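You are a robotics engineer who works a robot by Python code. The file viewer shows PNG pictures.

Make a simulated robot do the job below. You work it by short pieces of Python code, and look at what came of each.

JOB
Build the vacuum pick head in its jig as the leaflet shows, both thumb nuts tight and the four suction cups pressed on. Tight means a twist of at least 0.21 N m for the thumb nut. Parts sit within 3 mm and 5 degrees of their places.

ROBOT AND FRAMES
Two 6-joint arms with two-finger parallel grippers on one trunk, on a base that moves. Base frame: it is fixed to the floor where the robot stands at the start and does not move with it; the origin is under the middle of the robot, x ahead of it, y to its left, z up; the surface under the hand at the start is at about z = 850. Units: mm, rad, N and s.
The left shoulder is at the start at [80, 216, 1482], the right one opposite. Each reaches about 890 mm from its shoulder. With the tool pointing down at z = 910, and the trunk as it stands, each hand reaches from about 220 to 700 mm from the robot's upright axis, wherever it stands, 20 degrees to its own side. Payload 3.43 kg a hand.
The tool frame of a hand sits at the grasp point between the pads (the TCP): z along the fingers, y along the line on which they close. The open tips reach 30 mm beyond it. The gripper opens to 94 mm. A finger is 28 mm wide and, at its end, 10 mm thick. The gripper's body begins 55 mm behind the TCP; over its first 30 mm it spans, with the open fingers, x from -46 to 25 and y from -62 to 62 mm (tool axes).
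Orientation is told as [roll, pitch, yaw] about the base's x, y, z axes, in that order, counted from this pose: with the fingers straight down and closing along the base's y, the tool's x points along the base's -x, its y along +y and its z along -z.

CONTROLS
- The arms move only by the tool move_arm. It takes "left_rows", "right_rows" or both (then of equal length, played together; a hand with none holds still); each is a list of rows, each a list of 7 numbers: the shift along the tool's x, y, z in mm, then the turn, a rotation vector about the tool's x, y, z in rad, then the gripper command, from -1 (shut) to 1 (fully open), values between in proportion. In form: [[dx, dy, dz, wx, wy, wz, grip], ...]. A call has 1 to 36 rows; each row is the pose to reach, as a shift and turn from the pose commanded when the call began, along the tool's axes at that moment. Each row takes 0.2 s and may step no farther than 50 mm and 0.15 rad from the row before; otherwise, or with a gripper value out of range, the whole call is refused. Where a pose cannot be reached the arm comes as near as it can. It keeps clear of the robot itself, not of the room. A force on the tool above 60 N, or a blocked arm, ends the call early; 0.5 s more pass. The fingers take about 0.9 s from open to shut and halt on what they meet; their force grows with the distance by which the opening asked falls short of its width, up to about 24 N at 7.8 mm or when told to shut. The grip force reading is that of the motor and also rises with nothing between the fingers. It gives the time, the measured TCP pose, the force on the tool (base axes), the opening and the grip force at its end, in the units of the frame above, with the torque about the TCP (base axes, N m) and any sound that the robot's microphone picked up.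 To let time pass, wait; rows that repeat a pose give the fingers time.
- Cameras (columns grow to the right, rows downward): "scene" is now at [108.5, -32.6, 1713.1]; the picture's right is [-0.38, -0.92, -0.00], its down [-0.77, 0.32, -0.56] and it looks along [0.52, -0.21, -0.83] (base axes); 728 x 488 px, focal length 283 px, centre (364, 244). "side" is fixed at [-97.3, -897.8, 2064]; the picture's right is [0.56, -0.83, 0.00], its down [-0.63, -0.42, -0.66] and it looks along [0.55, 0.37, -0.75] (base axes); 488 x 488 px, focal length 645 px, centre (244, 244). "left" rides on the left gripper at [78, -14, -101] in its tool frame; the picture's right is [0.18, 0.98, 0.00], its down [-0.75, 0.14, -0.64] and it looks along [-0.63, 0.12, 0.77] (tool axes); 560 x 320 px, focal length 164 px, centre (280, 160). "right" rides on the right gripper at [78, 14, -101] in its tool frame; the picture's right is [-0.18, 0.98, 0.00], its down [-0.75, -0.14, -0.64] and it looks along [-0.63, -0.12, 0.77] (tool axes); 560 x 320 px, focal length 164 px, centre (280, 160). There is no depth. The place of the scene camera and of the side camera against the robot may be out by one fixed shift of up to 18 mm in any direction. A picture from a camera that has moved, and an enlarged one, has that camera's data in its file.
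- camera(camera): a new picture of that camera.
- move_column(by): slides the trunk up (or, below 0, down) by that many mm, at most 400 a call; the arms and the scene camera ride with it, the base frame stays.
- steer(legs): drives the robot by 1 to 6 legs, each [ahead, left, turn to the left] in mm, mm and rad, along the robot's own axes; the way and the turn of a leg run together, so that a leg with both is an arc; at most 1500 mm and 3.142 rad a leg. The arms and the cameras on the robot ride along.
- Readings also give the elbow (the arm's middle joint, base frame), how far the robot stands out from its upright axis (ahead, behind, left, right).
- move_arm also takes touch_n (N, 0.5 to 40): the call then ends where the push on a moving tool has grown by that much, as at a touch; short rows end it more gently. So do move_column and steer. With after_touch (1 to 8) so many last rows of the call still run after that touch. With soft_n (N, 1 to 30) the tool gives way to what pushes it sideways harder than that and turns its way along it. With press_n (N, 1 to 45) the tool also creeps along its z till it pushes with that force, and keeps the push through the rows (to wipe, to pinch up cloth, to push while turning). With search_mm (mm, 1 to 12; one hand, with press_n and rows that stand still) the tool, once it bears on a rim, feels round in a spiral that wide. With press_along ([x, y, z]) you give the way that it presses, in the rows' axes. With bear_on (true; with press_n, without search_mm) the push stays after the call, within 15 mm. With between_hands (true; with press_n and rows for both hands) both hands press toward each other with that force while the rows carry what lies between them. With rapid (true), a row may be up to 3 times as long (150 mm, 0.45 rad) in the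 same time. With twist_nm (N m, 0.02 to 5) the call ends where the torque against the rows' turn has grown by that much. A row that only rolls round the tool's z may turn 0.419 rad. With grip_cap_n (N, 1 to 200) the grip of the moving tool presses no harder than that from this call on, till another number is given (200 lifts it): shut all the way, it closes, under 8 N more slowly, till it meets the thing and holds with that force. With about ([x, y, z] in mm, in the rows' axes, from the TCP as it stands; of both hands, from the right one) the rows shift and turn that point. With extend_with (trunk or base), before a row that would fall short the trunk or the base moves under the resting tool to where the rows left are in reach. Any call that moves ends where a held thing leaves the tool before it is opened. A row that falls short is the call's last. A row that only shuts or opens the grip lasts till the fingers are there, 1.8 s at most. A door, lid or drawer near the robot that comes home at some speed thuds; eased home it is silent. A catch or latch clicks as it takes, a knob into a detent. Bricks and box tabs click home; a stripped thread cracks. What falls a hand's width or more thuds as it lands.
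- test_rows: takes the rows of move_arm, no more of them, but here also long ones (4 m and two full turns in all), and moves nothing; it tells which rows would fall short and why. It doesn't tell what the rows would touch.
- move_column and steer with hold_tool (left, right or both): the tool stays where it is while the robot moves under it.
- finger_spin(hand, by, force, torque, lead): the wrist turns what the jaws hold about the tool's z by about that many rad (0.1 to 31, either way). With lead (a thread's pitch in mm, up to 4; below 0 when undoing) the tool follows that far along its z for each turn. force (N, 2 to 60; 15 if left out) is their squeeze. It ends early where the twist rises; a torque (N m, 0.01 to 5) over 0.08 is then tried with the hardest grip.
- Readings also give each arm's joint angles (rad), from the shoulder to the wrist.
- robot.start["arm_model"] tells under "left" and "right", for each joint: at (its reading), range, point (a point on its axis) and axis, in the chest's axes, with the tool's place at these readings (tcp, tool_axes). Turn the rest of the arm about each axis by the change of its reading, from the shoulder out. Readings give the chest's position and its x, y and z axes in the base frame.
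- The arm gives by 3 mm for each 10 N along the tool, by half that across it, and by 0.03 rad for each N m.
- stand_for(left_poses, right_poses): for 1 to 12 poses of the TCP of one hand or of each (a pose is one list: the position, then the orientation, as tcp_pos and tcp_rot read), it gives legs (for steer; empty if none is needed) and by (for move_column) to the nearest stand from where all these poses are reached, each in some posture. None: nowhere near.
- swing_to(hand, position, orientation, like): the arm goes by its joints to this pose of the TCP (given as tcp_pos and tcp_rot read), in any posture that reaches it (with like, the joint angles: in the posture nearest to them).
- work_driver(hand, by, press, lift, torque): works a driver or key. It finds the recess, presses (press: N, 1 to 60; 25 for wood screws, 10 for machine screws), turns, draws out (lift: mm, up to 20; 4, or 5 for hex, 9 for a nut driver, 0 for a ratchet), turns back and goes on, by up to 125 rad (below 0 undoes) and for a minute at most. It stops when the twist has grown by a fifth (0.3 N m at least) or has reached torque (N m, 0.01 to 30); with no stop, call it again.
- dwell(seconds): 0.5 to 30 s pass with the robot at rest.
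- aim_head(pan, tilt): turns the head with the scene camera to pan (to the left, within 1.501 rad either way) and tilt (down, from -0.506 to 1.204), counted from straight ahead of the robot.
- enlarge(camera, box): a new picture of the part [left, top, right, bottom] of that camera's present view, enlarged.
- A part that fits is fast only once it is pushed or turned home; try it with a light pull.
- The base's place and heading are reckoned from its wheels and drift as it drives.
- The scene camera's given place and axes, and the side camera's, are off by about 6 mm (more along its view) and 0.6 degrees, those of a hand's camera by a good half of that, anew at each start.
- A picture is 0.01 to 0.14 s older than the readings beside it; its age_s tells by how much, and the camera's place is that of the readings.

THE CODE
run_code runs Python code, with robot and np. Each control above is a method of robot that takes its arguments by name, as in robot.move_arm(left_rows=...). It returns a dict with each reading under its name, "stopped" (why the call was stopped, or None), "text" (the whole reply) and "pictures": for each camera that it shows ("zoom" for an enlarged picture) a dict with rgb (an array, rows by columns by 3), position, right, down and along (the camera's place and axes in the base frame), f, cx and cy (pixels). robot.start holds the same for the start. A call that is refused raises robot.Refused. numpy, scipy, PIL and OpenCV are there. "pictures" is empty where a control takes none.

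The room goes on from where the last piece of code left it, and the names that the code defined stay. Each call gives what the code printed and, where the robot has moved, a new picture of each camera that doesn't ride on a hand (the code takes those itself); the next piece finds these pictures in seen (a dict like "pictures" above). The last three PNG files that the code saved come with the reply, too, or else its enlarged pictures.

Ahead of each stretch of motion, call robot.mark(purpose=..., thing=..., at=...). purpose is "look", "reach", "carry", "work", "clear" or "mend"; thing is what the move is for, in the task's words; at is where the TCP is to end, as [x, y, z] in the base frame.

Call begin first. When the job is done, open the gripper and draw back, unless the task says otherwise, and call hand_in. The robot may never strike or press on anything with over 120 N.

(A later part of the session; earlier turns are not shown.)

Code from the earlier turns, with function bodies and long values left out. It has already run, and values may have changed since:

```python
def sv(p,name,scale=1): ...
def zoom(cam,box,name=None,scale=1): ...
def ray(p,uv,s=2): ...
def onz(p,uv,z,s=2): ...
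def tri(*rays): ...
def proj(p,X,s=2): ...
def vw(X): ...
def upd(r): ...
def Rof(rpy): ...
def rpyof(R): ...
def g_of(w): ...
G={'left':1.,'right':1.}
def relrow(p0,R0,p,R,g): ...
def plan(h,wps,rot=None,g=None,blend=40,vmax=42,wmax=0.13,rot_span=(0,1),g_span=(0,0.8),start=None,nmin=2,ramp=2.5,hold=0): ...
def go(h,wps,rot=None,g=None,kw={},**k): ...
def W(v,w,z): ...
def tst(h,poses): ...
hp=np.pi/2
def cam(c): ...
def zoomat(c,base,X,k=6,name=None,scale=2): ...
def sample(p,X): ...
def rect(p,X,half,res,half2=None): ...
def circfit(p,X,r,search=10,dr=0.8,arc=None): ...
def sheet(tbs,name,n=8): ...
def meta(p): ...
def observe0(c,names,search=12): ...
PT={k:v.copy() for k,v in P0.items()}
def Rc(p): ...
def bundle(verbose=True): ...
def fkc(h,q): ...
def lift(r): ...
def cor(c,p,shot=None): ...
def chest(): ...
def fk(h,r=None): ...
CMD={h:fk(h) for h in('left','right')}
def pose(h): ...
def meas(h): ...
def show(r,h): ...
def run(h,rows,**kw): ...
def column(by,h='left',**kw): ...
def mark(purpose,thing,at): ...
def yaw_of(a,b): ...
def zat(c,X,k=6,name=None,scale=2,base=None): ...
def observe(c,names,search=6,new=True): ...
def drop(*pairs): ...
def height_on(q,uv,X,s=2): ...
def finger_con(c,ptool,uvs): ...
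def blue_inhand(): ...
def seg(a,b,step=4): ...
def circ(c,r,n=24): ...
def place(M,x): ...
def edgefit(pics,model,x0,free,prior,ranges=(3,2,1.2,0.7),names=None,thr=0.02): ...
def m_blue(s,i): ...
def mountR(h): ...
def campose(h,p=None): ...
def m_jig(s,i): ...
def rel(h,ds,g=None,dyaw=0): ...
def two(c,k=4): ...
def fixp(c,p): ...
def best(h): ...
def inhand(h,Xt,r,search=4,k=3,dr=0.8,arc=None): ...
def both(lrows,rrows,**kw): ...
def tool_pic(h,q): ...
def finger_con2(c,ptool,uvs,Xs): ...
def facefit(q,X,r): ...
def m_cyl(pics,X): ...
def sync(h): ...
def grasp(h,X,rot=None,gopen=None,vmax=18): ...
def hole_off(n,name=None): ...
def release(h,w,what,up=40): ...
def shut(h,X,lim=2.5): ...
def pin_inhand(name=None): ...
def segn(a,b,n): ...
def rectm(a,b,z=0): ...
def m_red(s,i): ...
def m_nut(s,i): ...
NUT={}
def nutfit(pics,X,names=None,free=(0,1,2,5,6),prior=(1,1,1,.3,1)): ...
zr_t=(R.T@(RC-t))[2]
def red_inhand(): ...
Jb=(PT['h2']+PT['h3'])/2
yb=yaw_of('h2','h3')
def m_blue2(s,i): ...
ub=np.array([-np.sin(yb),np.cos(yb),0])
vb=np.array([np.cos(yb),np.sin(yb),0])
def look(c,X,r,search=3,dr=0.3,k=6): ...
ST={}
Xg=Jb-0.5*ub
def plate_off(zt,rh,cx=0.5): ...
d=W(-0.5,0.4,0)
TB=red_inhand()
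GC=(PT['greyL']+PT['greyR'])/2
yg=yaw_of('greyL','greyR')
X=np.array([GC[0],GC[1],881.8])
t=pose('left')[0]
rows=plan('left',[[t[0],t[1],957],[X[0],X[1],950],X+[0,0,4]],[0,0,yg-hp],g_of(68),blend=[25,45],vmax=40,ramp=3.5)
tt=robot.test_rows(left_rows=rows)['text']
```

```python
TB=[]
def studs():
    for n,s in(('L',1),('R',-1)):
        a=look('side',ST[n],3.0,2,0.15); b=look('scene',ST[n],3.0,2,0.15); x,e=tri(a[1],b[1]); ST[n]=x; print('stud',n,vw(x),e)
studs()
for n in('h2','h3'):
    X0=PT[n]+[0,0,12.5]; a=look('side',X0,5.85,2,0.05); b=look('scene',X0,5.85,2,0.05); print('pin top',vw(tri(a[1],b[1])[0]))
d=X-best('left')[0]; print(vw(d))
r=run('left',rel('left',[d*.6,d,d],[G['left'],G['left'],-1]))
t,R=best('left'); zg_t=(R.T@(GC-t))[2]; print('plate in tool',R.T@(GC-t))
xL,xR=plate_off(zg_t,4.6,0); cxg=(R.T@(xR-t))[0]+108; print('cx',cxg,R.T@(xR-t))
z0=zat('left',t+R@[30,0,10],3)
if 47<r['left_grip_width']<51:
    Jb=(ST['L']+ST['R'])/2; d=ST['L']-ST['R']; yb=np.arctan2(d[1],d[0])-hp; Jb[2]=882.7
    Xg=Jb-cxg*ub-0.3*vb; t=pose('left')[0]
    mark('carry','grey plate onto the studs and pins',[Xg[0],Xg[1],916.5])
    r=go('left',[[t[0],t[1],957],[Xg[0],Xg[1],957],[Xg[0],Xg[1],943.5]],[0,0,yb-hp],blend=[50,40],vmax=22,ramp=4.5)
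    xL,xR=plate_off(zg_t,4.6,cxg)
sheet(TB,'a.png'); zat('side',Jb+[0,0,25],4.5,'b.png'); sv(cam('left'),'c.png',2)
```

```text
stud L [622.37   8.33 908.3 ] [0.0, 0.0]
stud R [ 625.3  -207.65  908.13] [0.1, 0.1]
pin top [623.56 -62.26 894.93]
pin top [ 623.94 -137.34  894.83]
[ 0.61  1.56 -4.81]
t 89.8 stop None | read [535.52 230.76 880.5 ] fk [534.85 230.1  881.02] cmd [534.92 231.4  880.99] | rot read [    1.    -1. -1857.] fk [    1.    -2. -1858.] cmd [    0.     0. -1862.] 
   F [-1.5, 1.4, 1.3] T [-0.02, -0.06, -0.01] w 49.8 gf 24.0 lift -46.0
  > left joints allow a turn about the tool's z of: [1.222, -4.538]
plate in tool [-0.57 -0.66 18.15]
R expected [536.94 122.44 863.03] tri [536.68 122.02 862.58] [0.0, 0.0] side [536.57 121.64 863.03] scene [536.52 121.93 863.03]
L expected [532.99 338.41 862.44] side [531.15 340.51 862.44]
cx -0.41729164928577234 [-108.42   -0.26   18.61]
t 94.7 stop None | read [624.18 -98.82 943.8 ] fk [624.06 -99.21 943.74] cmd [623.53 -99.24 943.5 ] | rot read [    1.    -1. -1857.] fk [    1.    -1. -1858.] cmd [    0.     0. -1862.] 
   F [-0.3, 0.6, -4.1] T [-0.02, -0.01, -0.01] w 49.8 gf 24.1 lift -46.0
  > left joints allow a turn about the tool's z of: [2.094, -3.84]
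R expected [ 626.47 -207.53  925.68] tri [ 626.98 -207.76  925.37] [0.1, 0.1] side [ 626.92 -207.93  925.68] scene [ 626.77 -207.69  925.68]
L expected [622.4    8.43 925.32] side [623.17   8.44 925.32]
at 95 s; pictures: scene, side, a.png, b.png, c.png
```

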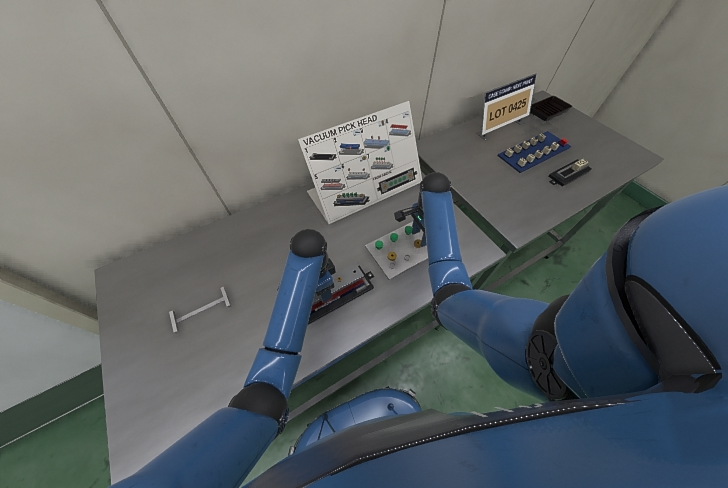

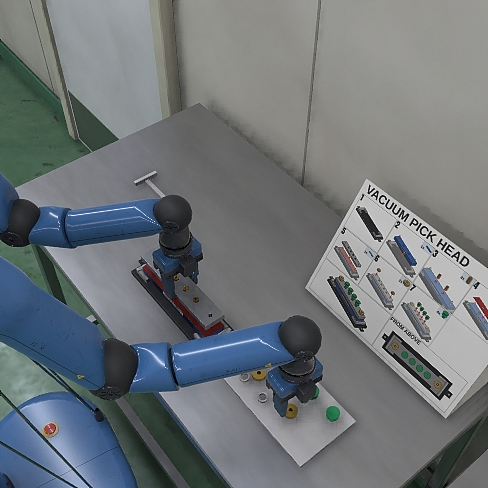

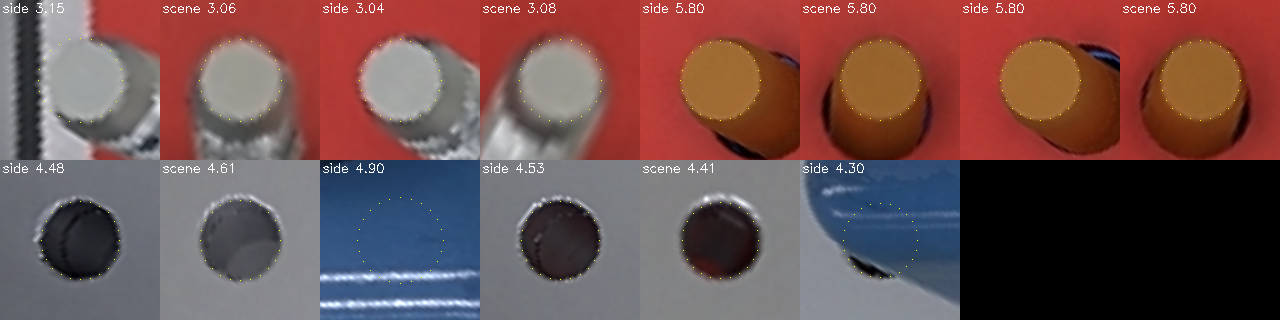

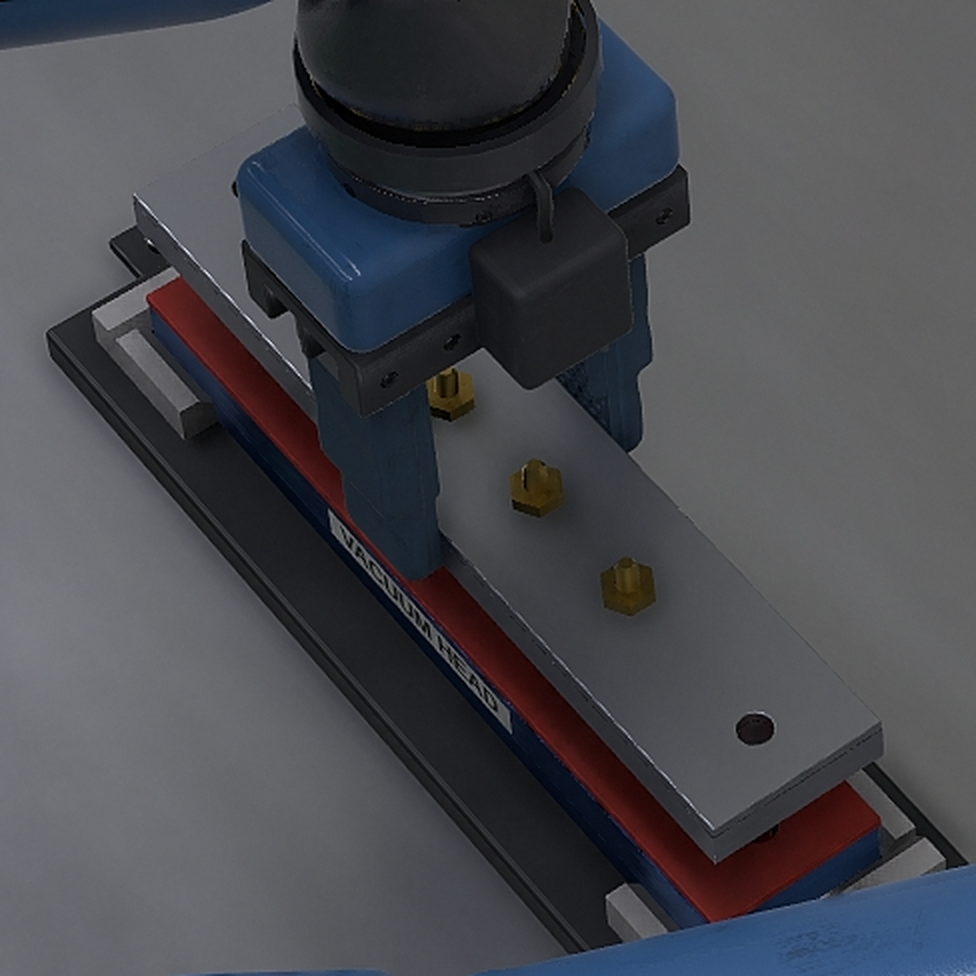

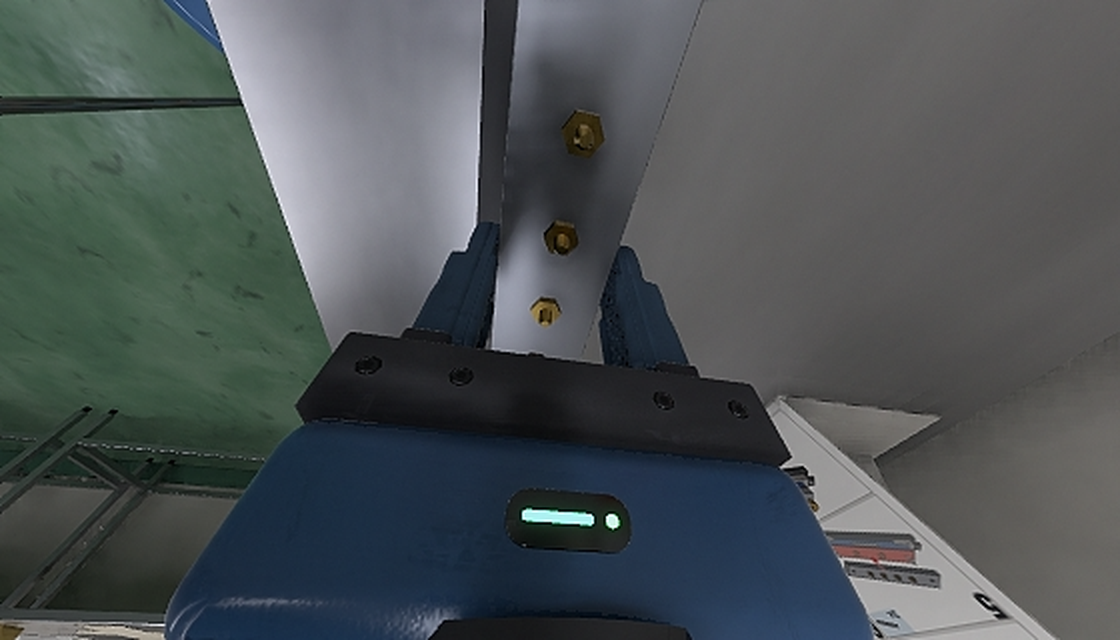

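```python
d=W(-1.0,0.1,0)
r=run('left',rel('left',[d+[0,0,-z] for z in (1.5,3)],dyaw=-0.002))
xL,xR=plate_off(zg_t,4.6,cxg)
t,R=best('left'); xL=xR+216*R[:,0]
eR=vw(ST['R']-xR); eL=vw(ST['L']-xL); print(eR,eL)
if max(np.linalg.norm(eR[:2]),np.linalg.norm(eL[:2]))<1.6:
    e=(eR+eL)/2; d=W(e[0]*.7,e[1]*.7,0); tot=xR[2]-897.2; print('to go',tot)
    zs=[1.2,2.4,3.8,5.5,8,10.5,13,14.8,16.3,18,20,22]+[tot-1.5,tot-0.5,tot+0.5]
    r=run('left',rel('left',[d+[0,0,-z] for z in zs]),touch_n=6)
    xL,xR=plate_off(zg_t,4.6,cxg)
zat('side',Jb+[0,0,10],4.5,'b.png'); zat('scene',Jb-70*ub,6,'c.png')
```

```text
t 95.4 stop None | read [622.87 -99.97 940.5 ] fk [623.24 -99.74 941.84] cmd [622.53 -99.14 940.5 ] | rot read [    1.    -1. -1857.] fk [    1.    -1. -1858.] cmd [    0.     0. -1864.] 
   F [-0.3, 0.7, -4.7] T [0.01, -0.01, 0.0] w 49.8 gf 24.3 lift -46.0
  > left joints allow a turn about the tool's z of: [2.094, -3.84]
R expected [ 625.08 -208.14  923.54] tri [ 626.03 -208.25  923.63] [0.0, 0.0] side [ 626.08 -208.19  923.54] scene [ 626.05 -208.27  923.54]
L expected [621.42   7.83 923.2 ] side [622.23   8.17 923.2 ]
[ -0.73   0.61 -15.51] [  0.01   0.62 -14.98]
to go 26.43302744746086
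t 98.9 stop stopped in row 15 (left hand): the force on the tool changed by as much as was asked; the commanded pose now lies on the row's line, as far along as the tool got | read [622.14 -98.31 917.8 ] fk [622.9  -99.45 918.07] cmd [622.9  -99.45 918.07] | rot read [    1.    -1. -1858.] fk [    1.    -1. -1860.] cmd [    1.    -1. -1860.] 
   F [-0.5, 0.5, -4.6] T [-0.07, -0.01, -0.04] w 49.8 gf 24.0 lift -46.0
  > left joints allow a turn about the tool's z of: [2.094, -3.84]
  > stopped in row 15 (left hand): the force on the tool changed by as much as was asked; the commanded pose now lies on the row's line, as far along as the tool got
R expected [ 624.28 -207.73  899.96] tri [ 624.57 -208.34  899.77] [0.2, 0.2] side [ 624.3  -208.51  899.96] scene [ 624.7  -208.29  899.96]
L expected [620.57   8.24 899.45] side [621.38   8.79 899.45]
at 99 s; pictures: scene, side, b.png, c.png
```

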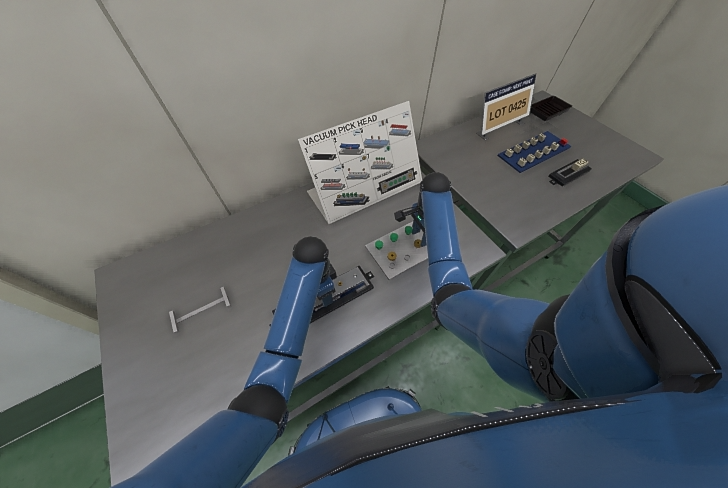

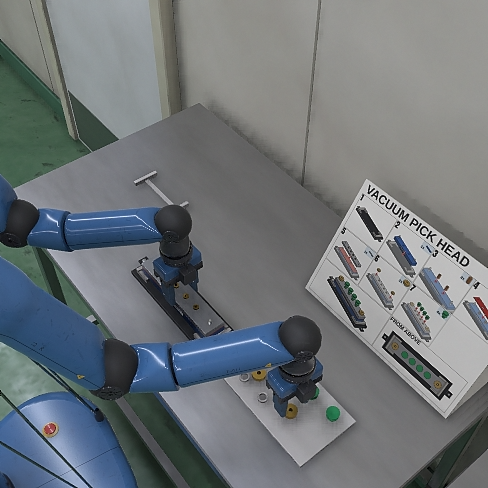

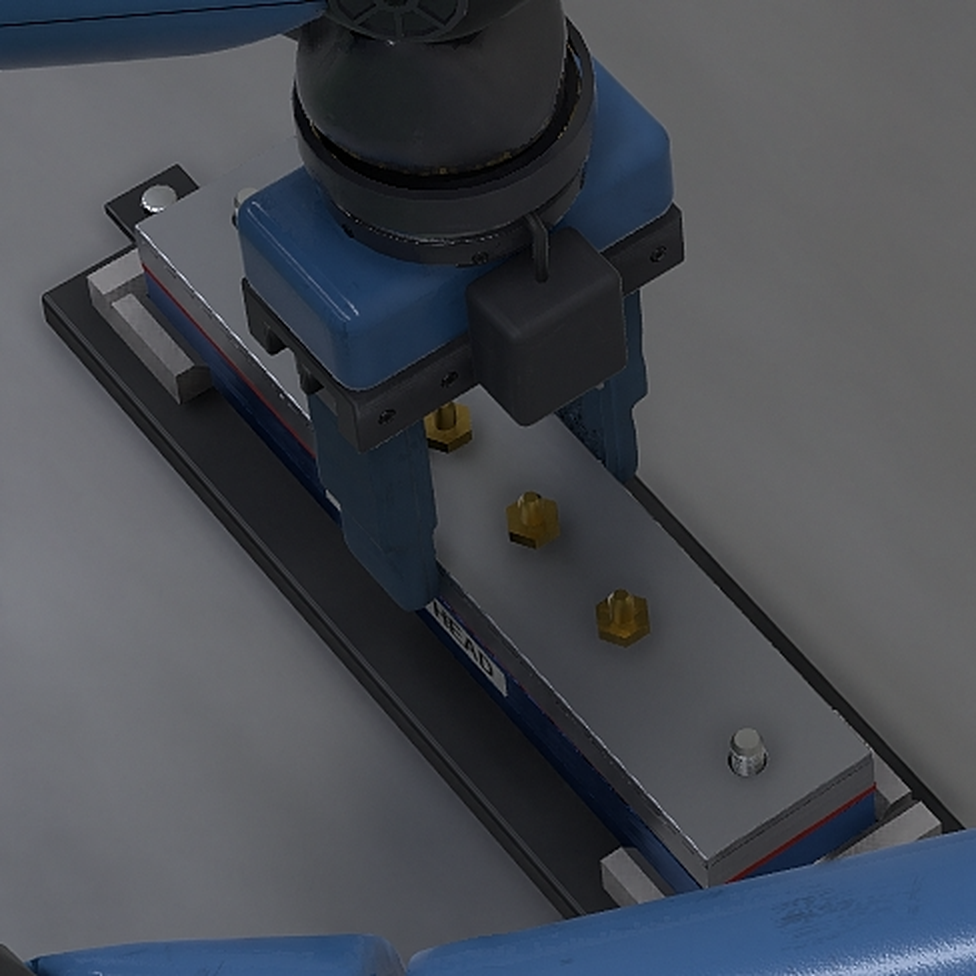

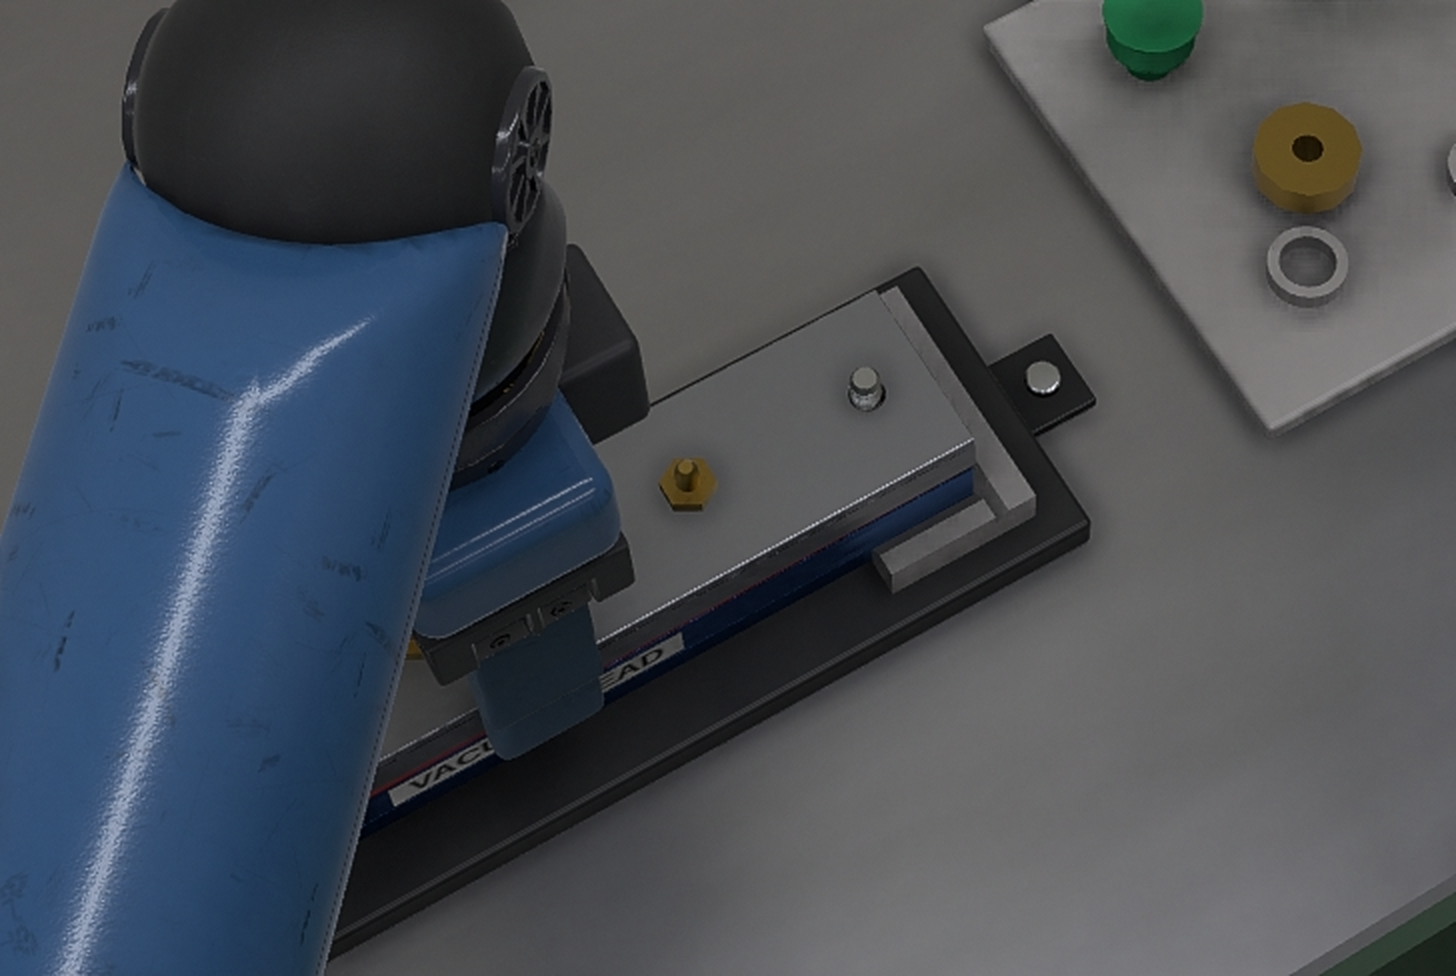

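```python
r=run('left',rel('left',[W(0.3,0.2,-z) for z in (1.2,2.2,2.8,2.8,2.8)]))
xL,xR=plate_off(zg_t,4.6,cxg)
zat('side',Jb-80*ub,6,'b.png')
```

```text
t 100.0 stop None | read [622.17 -98.41 917.8 ] fk [623.04 -99.58 917.28] cmd [623.2  -99.25 915.27] | rot read [    1.    -1. -1858.] fk [    1.    -1. -1860.] cmd [    1.    -1. -1860.] 
   F [-1.7, 0.9, 3.2] T [0.02, 0.03, -0.07] w 49.8 gf 23.5 lift -46.0
  > left_mean force: [-0.77, 1.21, 2.17]
  > right_mean force: [-0.43, -0.15, -0.15]
  > left joints allow a turn about the tool's z of: [2.094, -3.84]
R expected [ 624.36 -207.82  899.56] tri [ 624.61 -208.38  899.86] [0.2, 0.2] side [ 624.5  -208.27  899.56] scene [ 624.97 -208.45  899.56]
L expected [620.63   8.15 899.06] side [621.44   8.28 899.06]
at 100 s; pictures: scene, side, b.png
```

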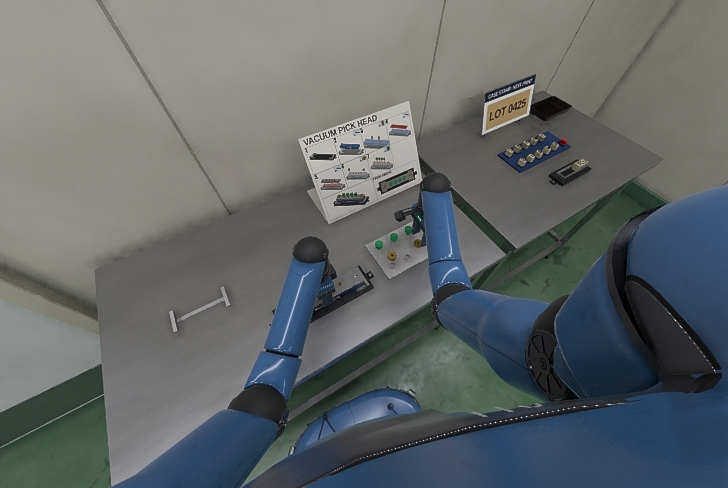

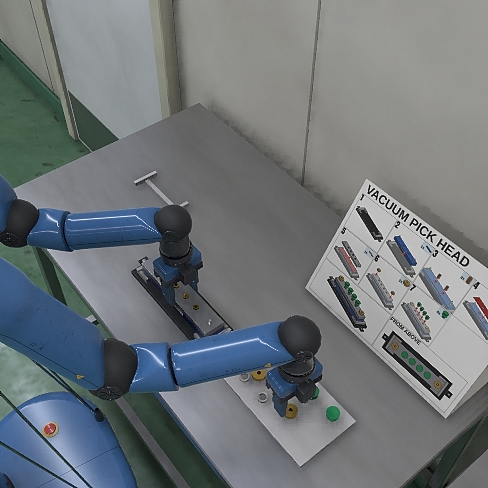

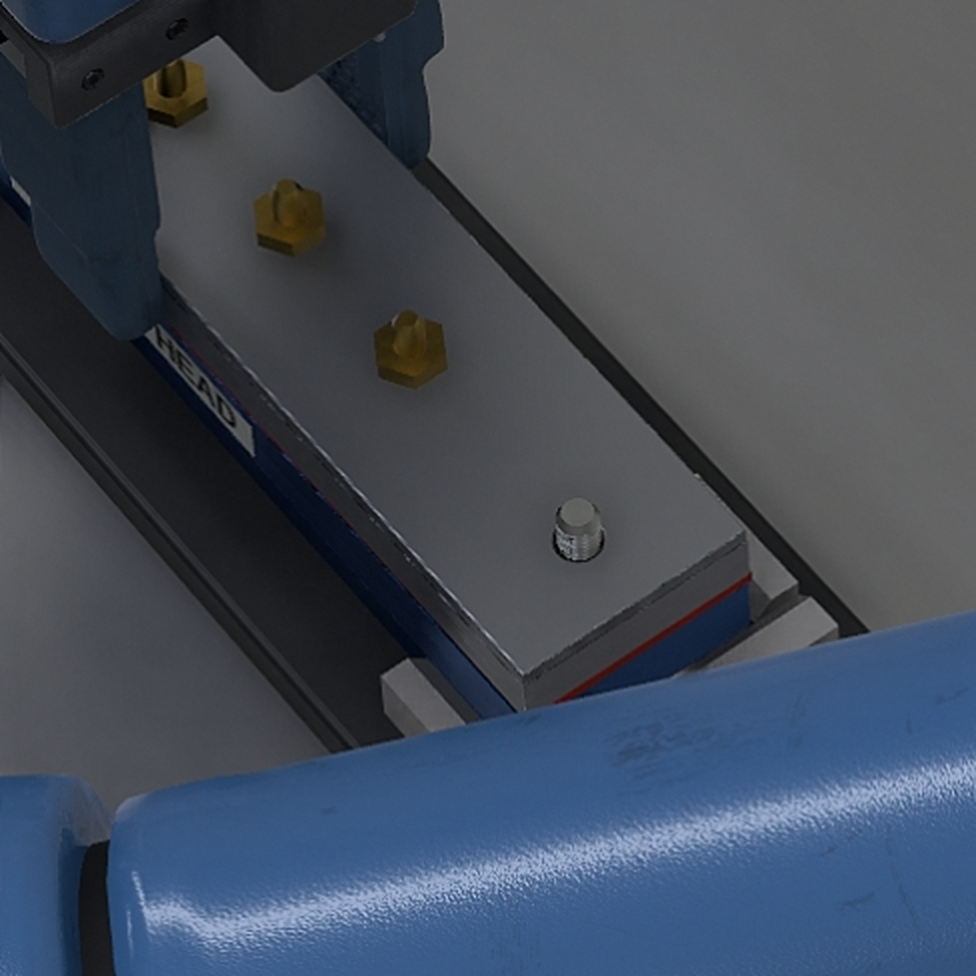

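```python
Xp=W(590,330,965); t=pose('left')[0]
mark('clear','grey plate',Xp)
r=run('left',rel('left',[[0,0,1.5]],g_of(66))*3)
N=NUT['nut2']; Xn=np.array([*PT['nut2'][:2],891.8])
mark('reach','first thumb nut',Xn)
l=plan('left',[[t[0],t[1],965],Xp],blend=25,vmax=44,ramp=2.5)
rr=plan('right',[Xn],vmax=9)
r=both(l,[[0,0,0,0,0,0,G['right']]]*(len(l)-len(rr))+rr)
TB=observe('right',['nut2','cup3','cup2','ring2'],3)
r=shut('right',Xn)
t,R=best('right'); zn_t=t[2]-872.2
a=inhand('right',[0,0,zn_t],4.22,k=5,dr=0.3); print('nut in hand',a[:2]); TB.append(('nut',a[2])); NH=a[0]
studs()
sheet(TB,'a.png')
pics=two(Jb+[0,0,20],4.5); sv(pics[0],'b.png',2); sv(pics[1],'c.png',2)
```

```text
t 101.0 stop None | read [622.29 -98.79 915.7 ] fk [622.32 -98.97 915.9 ] cmd [623.2  -99.25 916.77] | rot read [    1.    -1. -1858.] fk [    1.    -1. -1860.] cmd [    1.    -1. -1860.] 
   F [0.3, -0.2, 0.0] T [-0.02, 0.03, 0.0] w 65.8 gf 0.0 lift -46.0
  > left_mean force: [-0.21, 0.37, 0.79]
  > right_mean force: [-0.12, -0.02, 0.07]
  > left joints allow a turn about the tool's z of: [2.094, -3.84]
14 every row is in reach
t 104.2 stop None | read [590.95 330.41 965.3 ] fk [590.33 329.9  964.56] cmd [590. 330. 965.] | rot read [    0.    -3. -1861.] fk [   -1.    -3. -1861.] cmd [    1.    -1. -1860.] 
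   F [-0.3, -0.1, -0.1] T [0.01, 0.01, -0.02] w 65.8 gf 0.1 lift -46.0
  > left joints allow a turn about the tool's z of: [1.047, -4.887]
  > right joints allow a turn about the tool's z of: [1.745, -4.014]
t 104.2 stop None | read [ 637.69 -459.41  890.5 ] fk [ 638.92 -459.13  891.32] cmd [ 639.53 -459.08  891.8 ] | rot read [    1.     2. -1958.] fk [    2.     1. -1958.] cmd [    0.     0. -1960.] 
   F [-0.2, 0.0, -0.1] T [0.04, 0.01, -0.01] w 43.8 gf 0.1 lift -46.0
  > left joints allow a turn about the tool's z of: [1.047, -4.887]
  > right joints allow a turn about the tool's z of: [1.745, -4.014]
left to go [0.86 0.37 0.53]
t 105.5 stop None | read [ 637.78 -458.02  890.9 ] fk [ 638.65 -458.99  891.18] cmd [ 640.13 -458.82  892.17] | rot read [    1.     2. -1958.] fk [   -1.     2. -1959.] cmd [    0.     0. -1960.] 
   F [0.3, -0.8, -0.2] T [0.04, -0.02, -0.04] w 29.3 gf 23.9 lift -46.0
  > right joints allow a turn about the tool's z of: [1.745, -4.014]
nut in hand (array([-0.78, -0.01, 19.18]), np.float64(4.204509736449954))
stud L [622.34   8.23 907.89] [0.0, 0.0]
stud R [ 625.22 -207.66  908.  ] [0.0, 0.0]
at 106 s; pictures: scene, side, a.png, b.png, c.png
```

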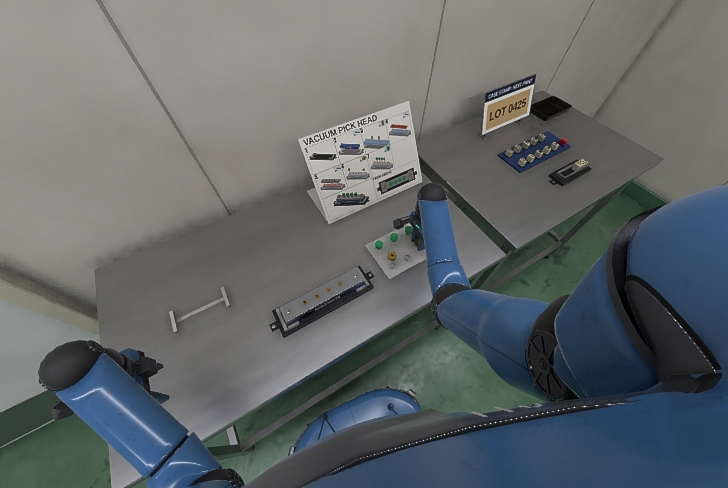

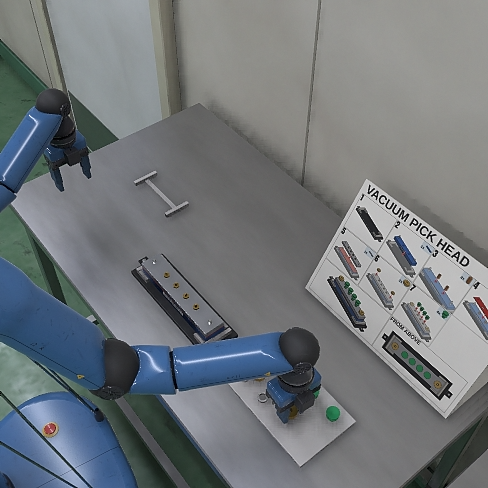

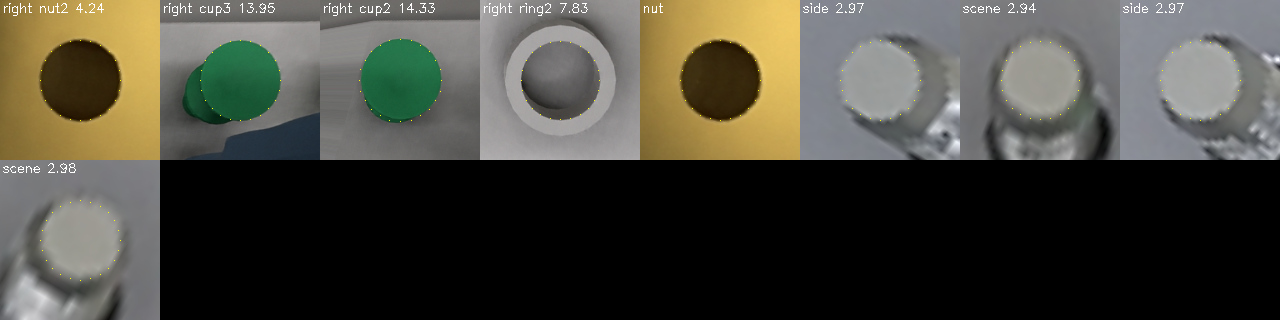

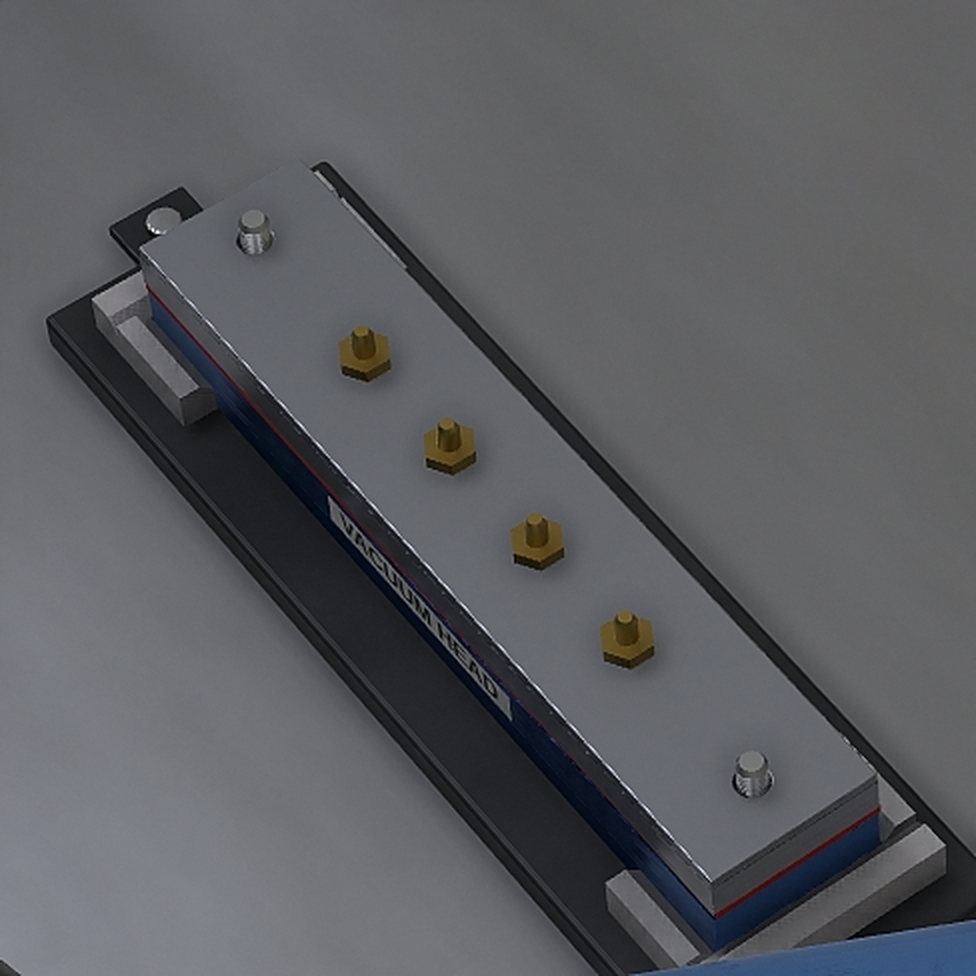

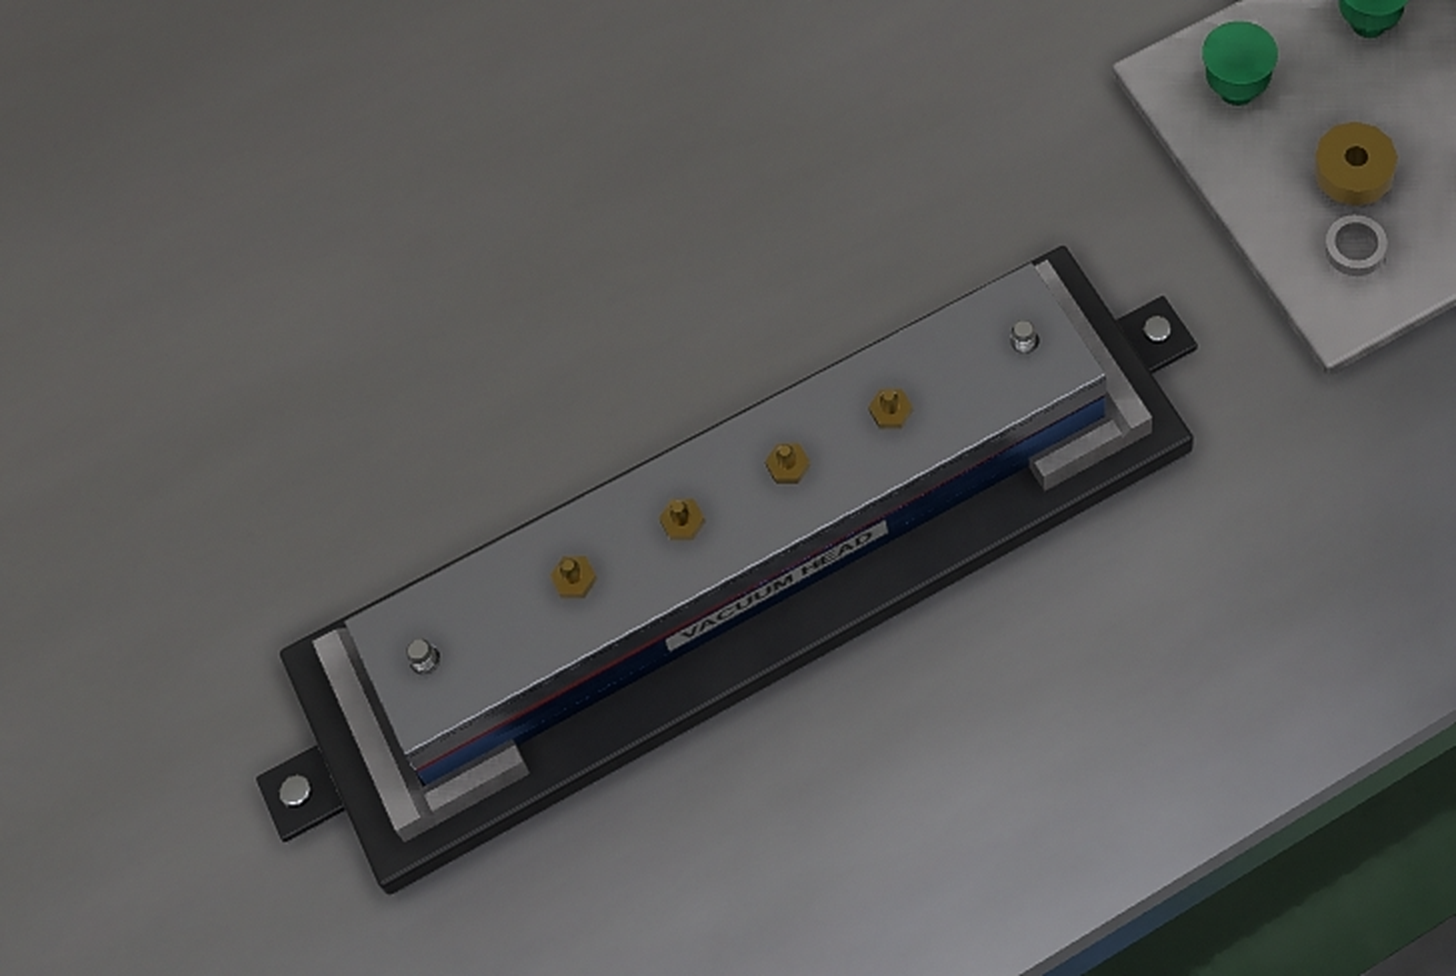

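```python
def two(c,k=4): return [cor('side',zat('side',c,k),1),cor('scene',zat('scene',c,k),19)]
def hexm(c,r):
    a=np.arange(7)*np.pi/3+np.pi/6; V=np.array(c)+r*np.c_[np.cos(a),np.sin(a),0*a]
    return np.vstack([segn(V[k],V[k+1],7) for k in range(6)])
def m_nip(s,i,ks=(0,1,2,3)):
    p,rh,ht,rt=s
    return np.vstack([np.vstack([hexm([0,(1.5-k)*p,0],rh),circ([0,(1.5-k)*p,ht],rt,14)]) for k in ks])
pics=two(Jb+[0,0,20],4.5)
print([vw(tri(ray(pics[0],a),ray(pics[1],b))[0]) for a,b in [((361,331),(569,565)),((446,425),(678,508)),((535,519),(785,451)),((626,618),(889,396))]])
pics=two(Jb+[0,0,20],6)
xn=edgefit(pics,m_nip,[*(Jb+W(-0.7,-0.6,0))[:2],903.5,0,0,yb,36,8,9,2.3],[0,1,2,5,6,7,8,9],[1,1,2,.01,1,1,2,.5],names=['a.png'],ranges=(1.2,.8,.6,.4))
NIP=[place(np.array([[0,(1.5-k)*xn[6],xn[8],1,0,0]]),xn)[0][0] for k in range(4)]; print([vw(n) for n in NIP])
def m_gr(s,i): return np.vstack([rectm(25,125)])
t=pose('right')[0]; CMD['right']=(t+W(-0.7,0,-0.4),CMD['right'][1]); t=pose('right')[0]
Rn=Rof([0,0,yb]); Xs=ST['L']-Rn@[NH[0],NH[1],0]
mark('carry','first thumb nut onto the left stud',[Xs[0],Xs[1],941])
rows=plan('right',[[t[0],t[1],968],[Xs[0],Xs[1],968],[Xs[0],Xs[1],948]],[0,0,yb],blend=[50,30],vmax=36,ramp=3.5,rot_span=(.08,.92))
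tt=robot.test_rows(right_rows=rows)['text']; print(len(rows),tt)
if 'every row' in tt: r=run('right',rows)
zat('right',ST['L'],2,'b.png'); zat('scene',ST['L']+[0,0,20],6,'c.png')
```

```text
[array([622.37, -43.17, 912.33]), array([622.95, -80.84, 911.59]), array([ 623.66, -118.91,  911.87]), array([ 624.36, -156.96,  911.42])]
fit [623.45 -99.94 902.14] rpy [   0.      0.   -281.95] shape [37.04  7.82 10.29  2.28] med 0.24 n 347
[array([622.16, -44.39, 912.43]), array([623.02, -81.42, 912.43]), array([ 623.87, -118.45,  912.43]), array([ 624.73, -155.48,  912.43])]
19 every row is in reach
t 109.6 stop None | read [620.52   7.38 947.6 ] fk [620.5    7.65 948.13] cmd [621.56   8.23 948.  ] | rot read [   4.   -5. -292.] fk [   3.   -6. -291.] cmd [   0.    0. -291.] 
   F [0.4, 0.0, -1.1] T [-0.02, -0.04, 0.02] w 29.3 gf 23.9 lift -46.0
  > right joints allow a turn about the tool's z of: [2.443, -3.491]
at 110 s; pictures: scene, side, a.png, b.png, c.png
```

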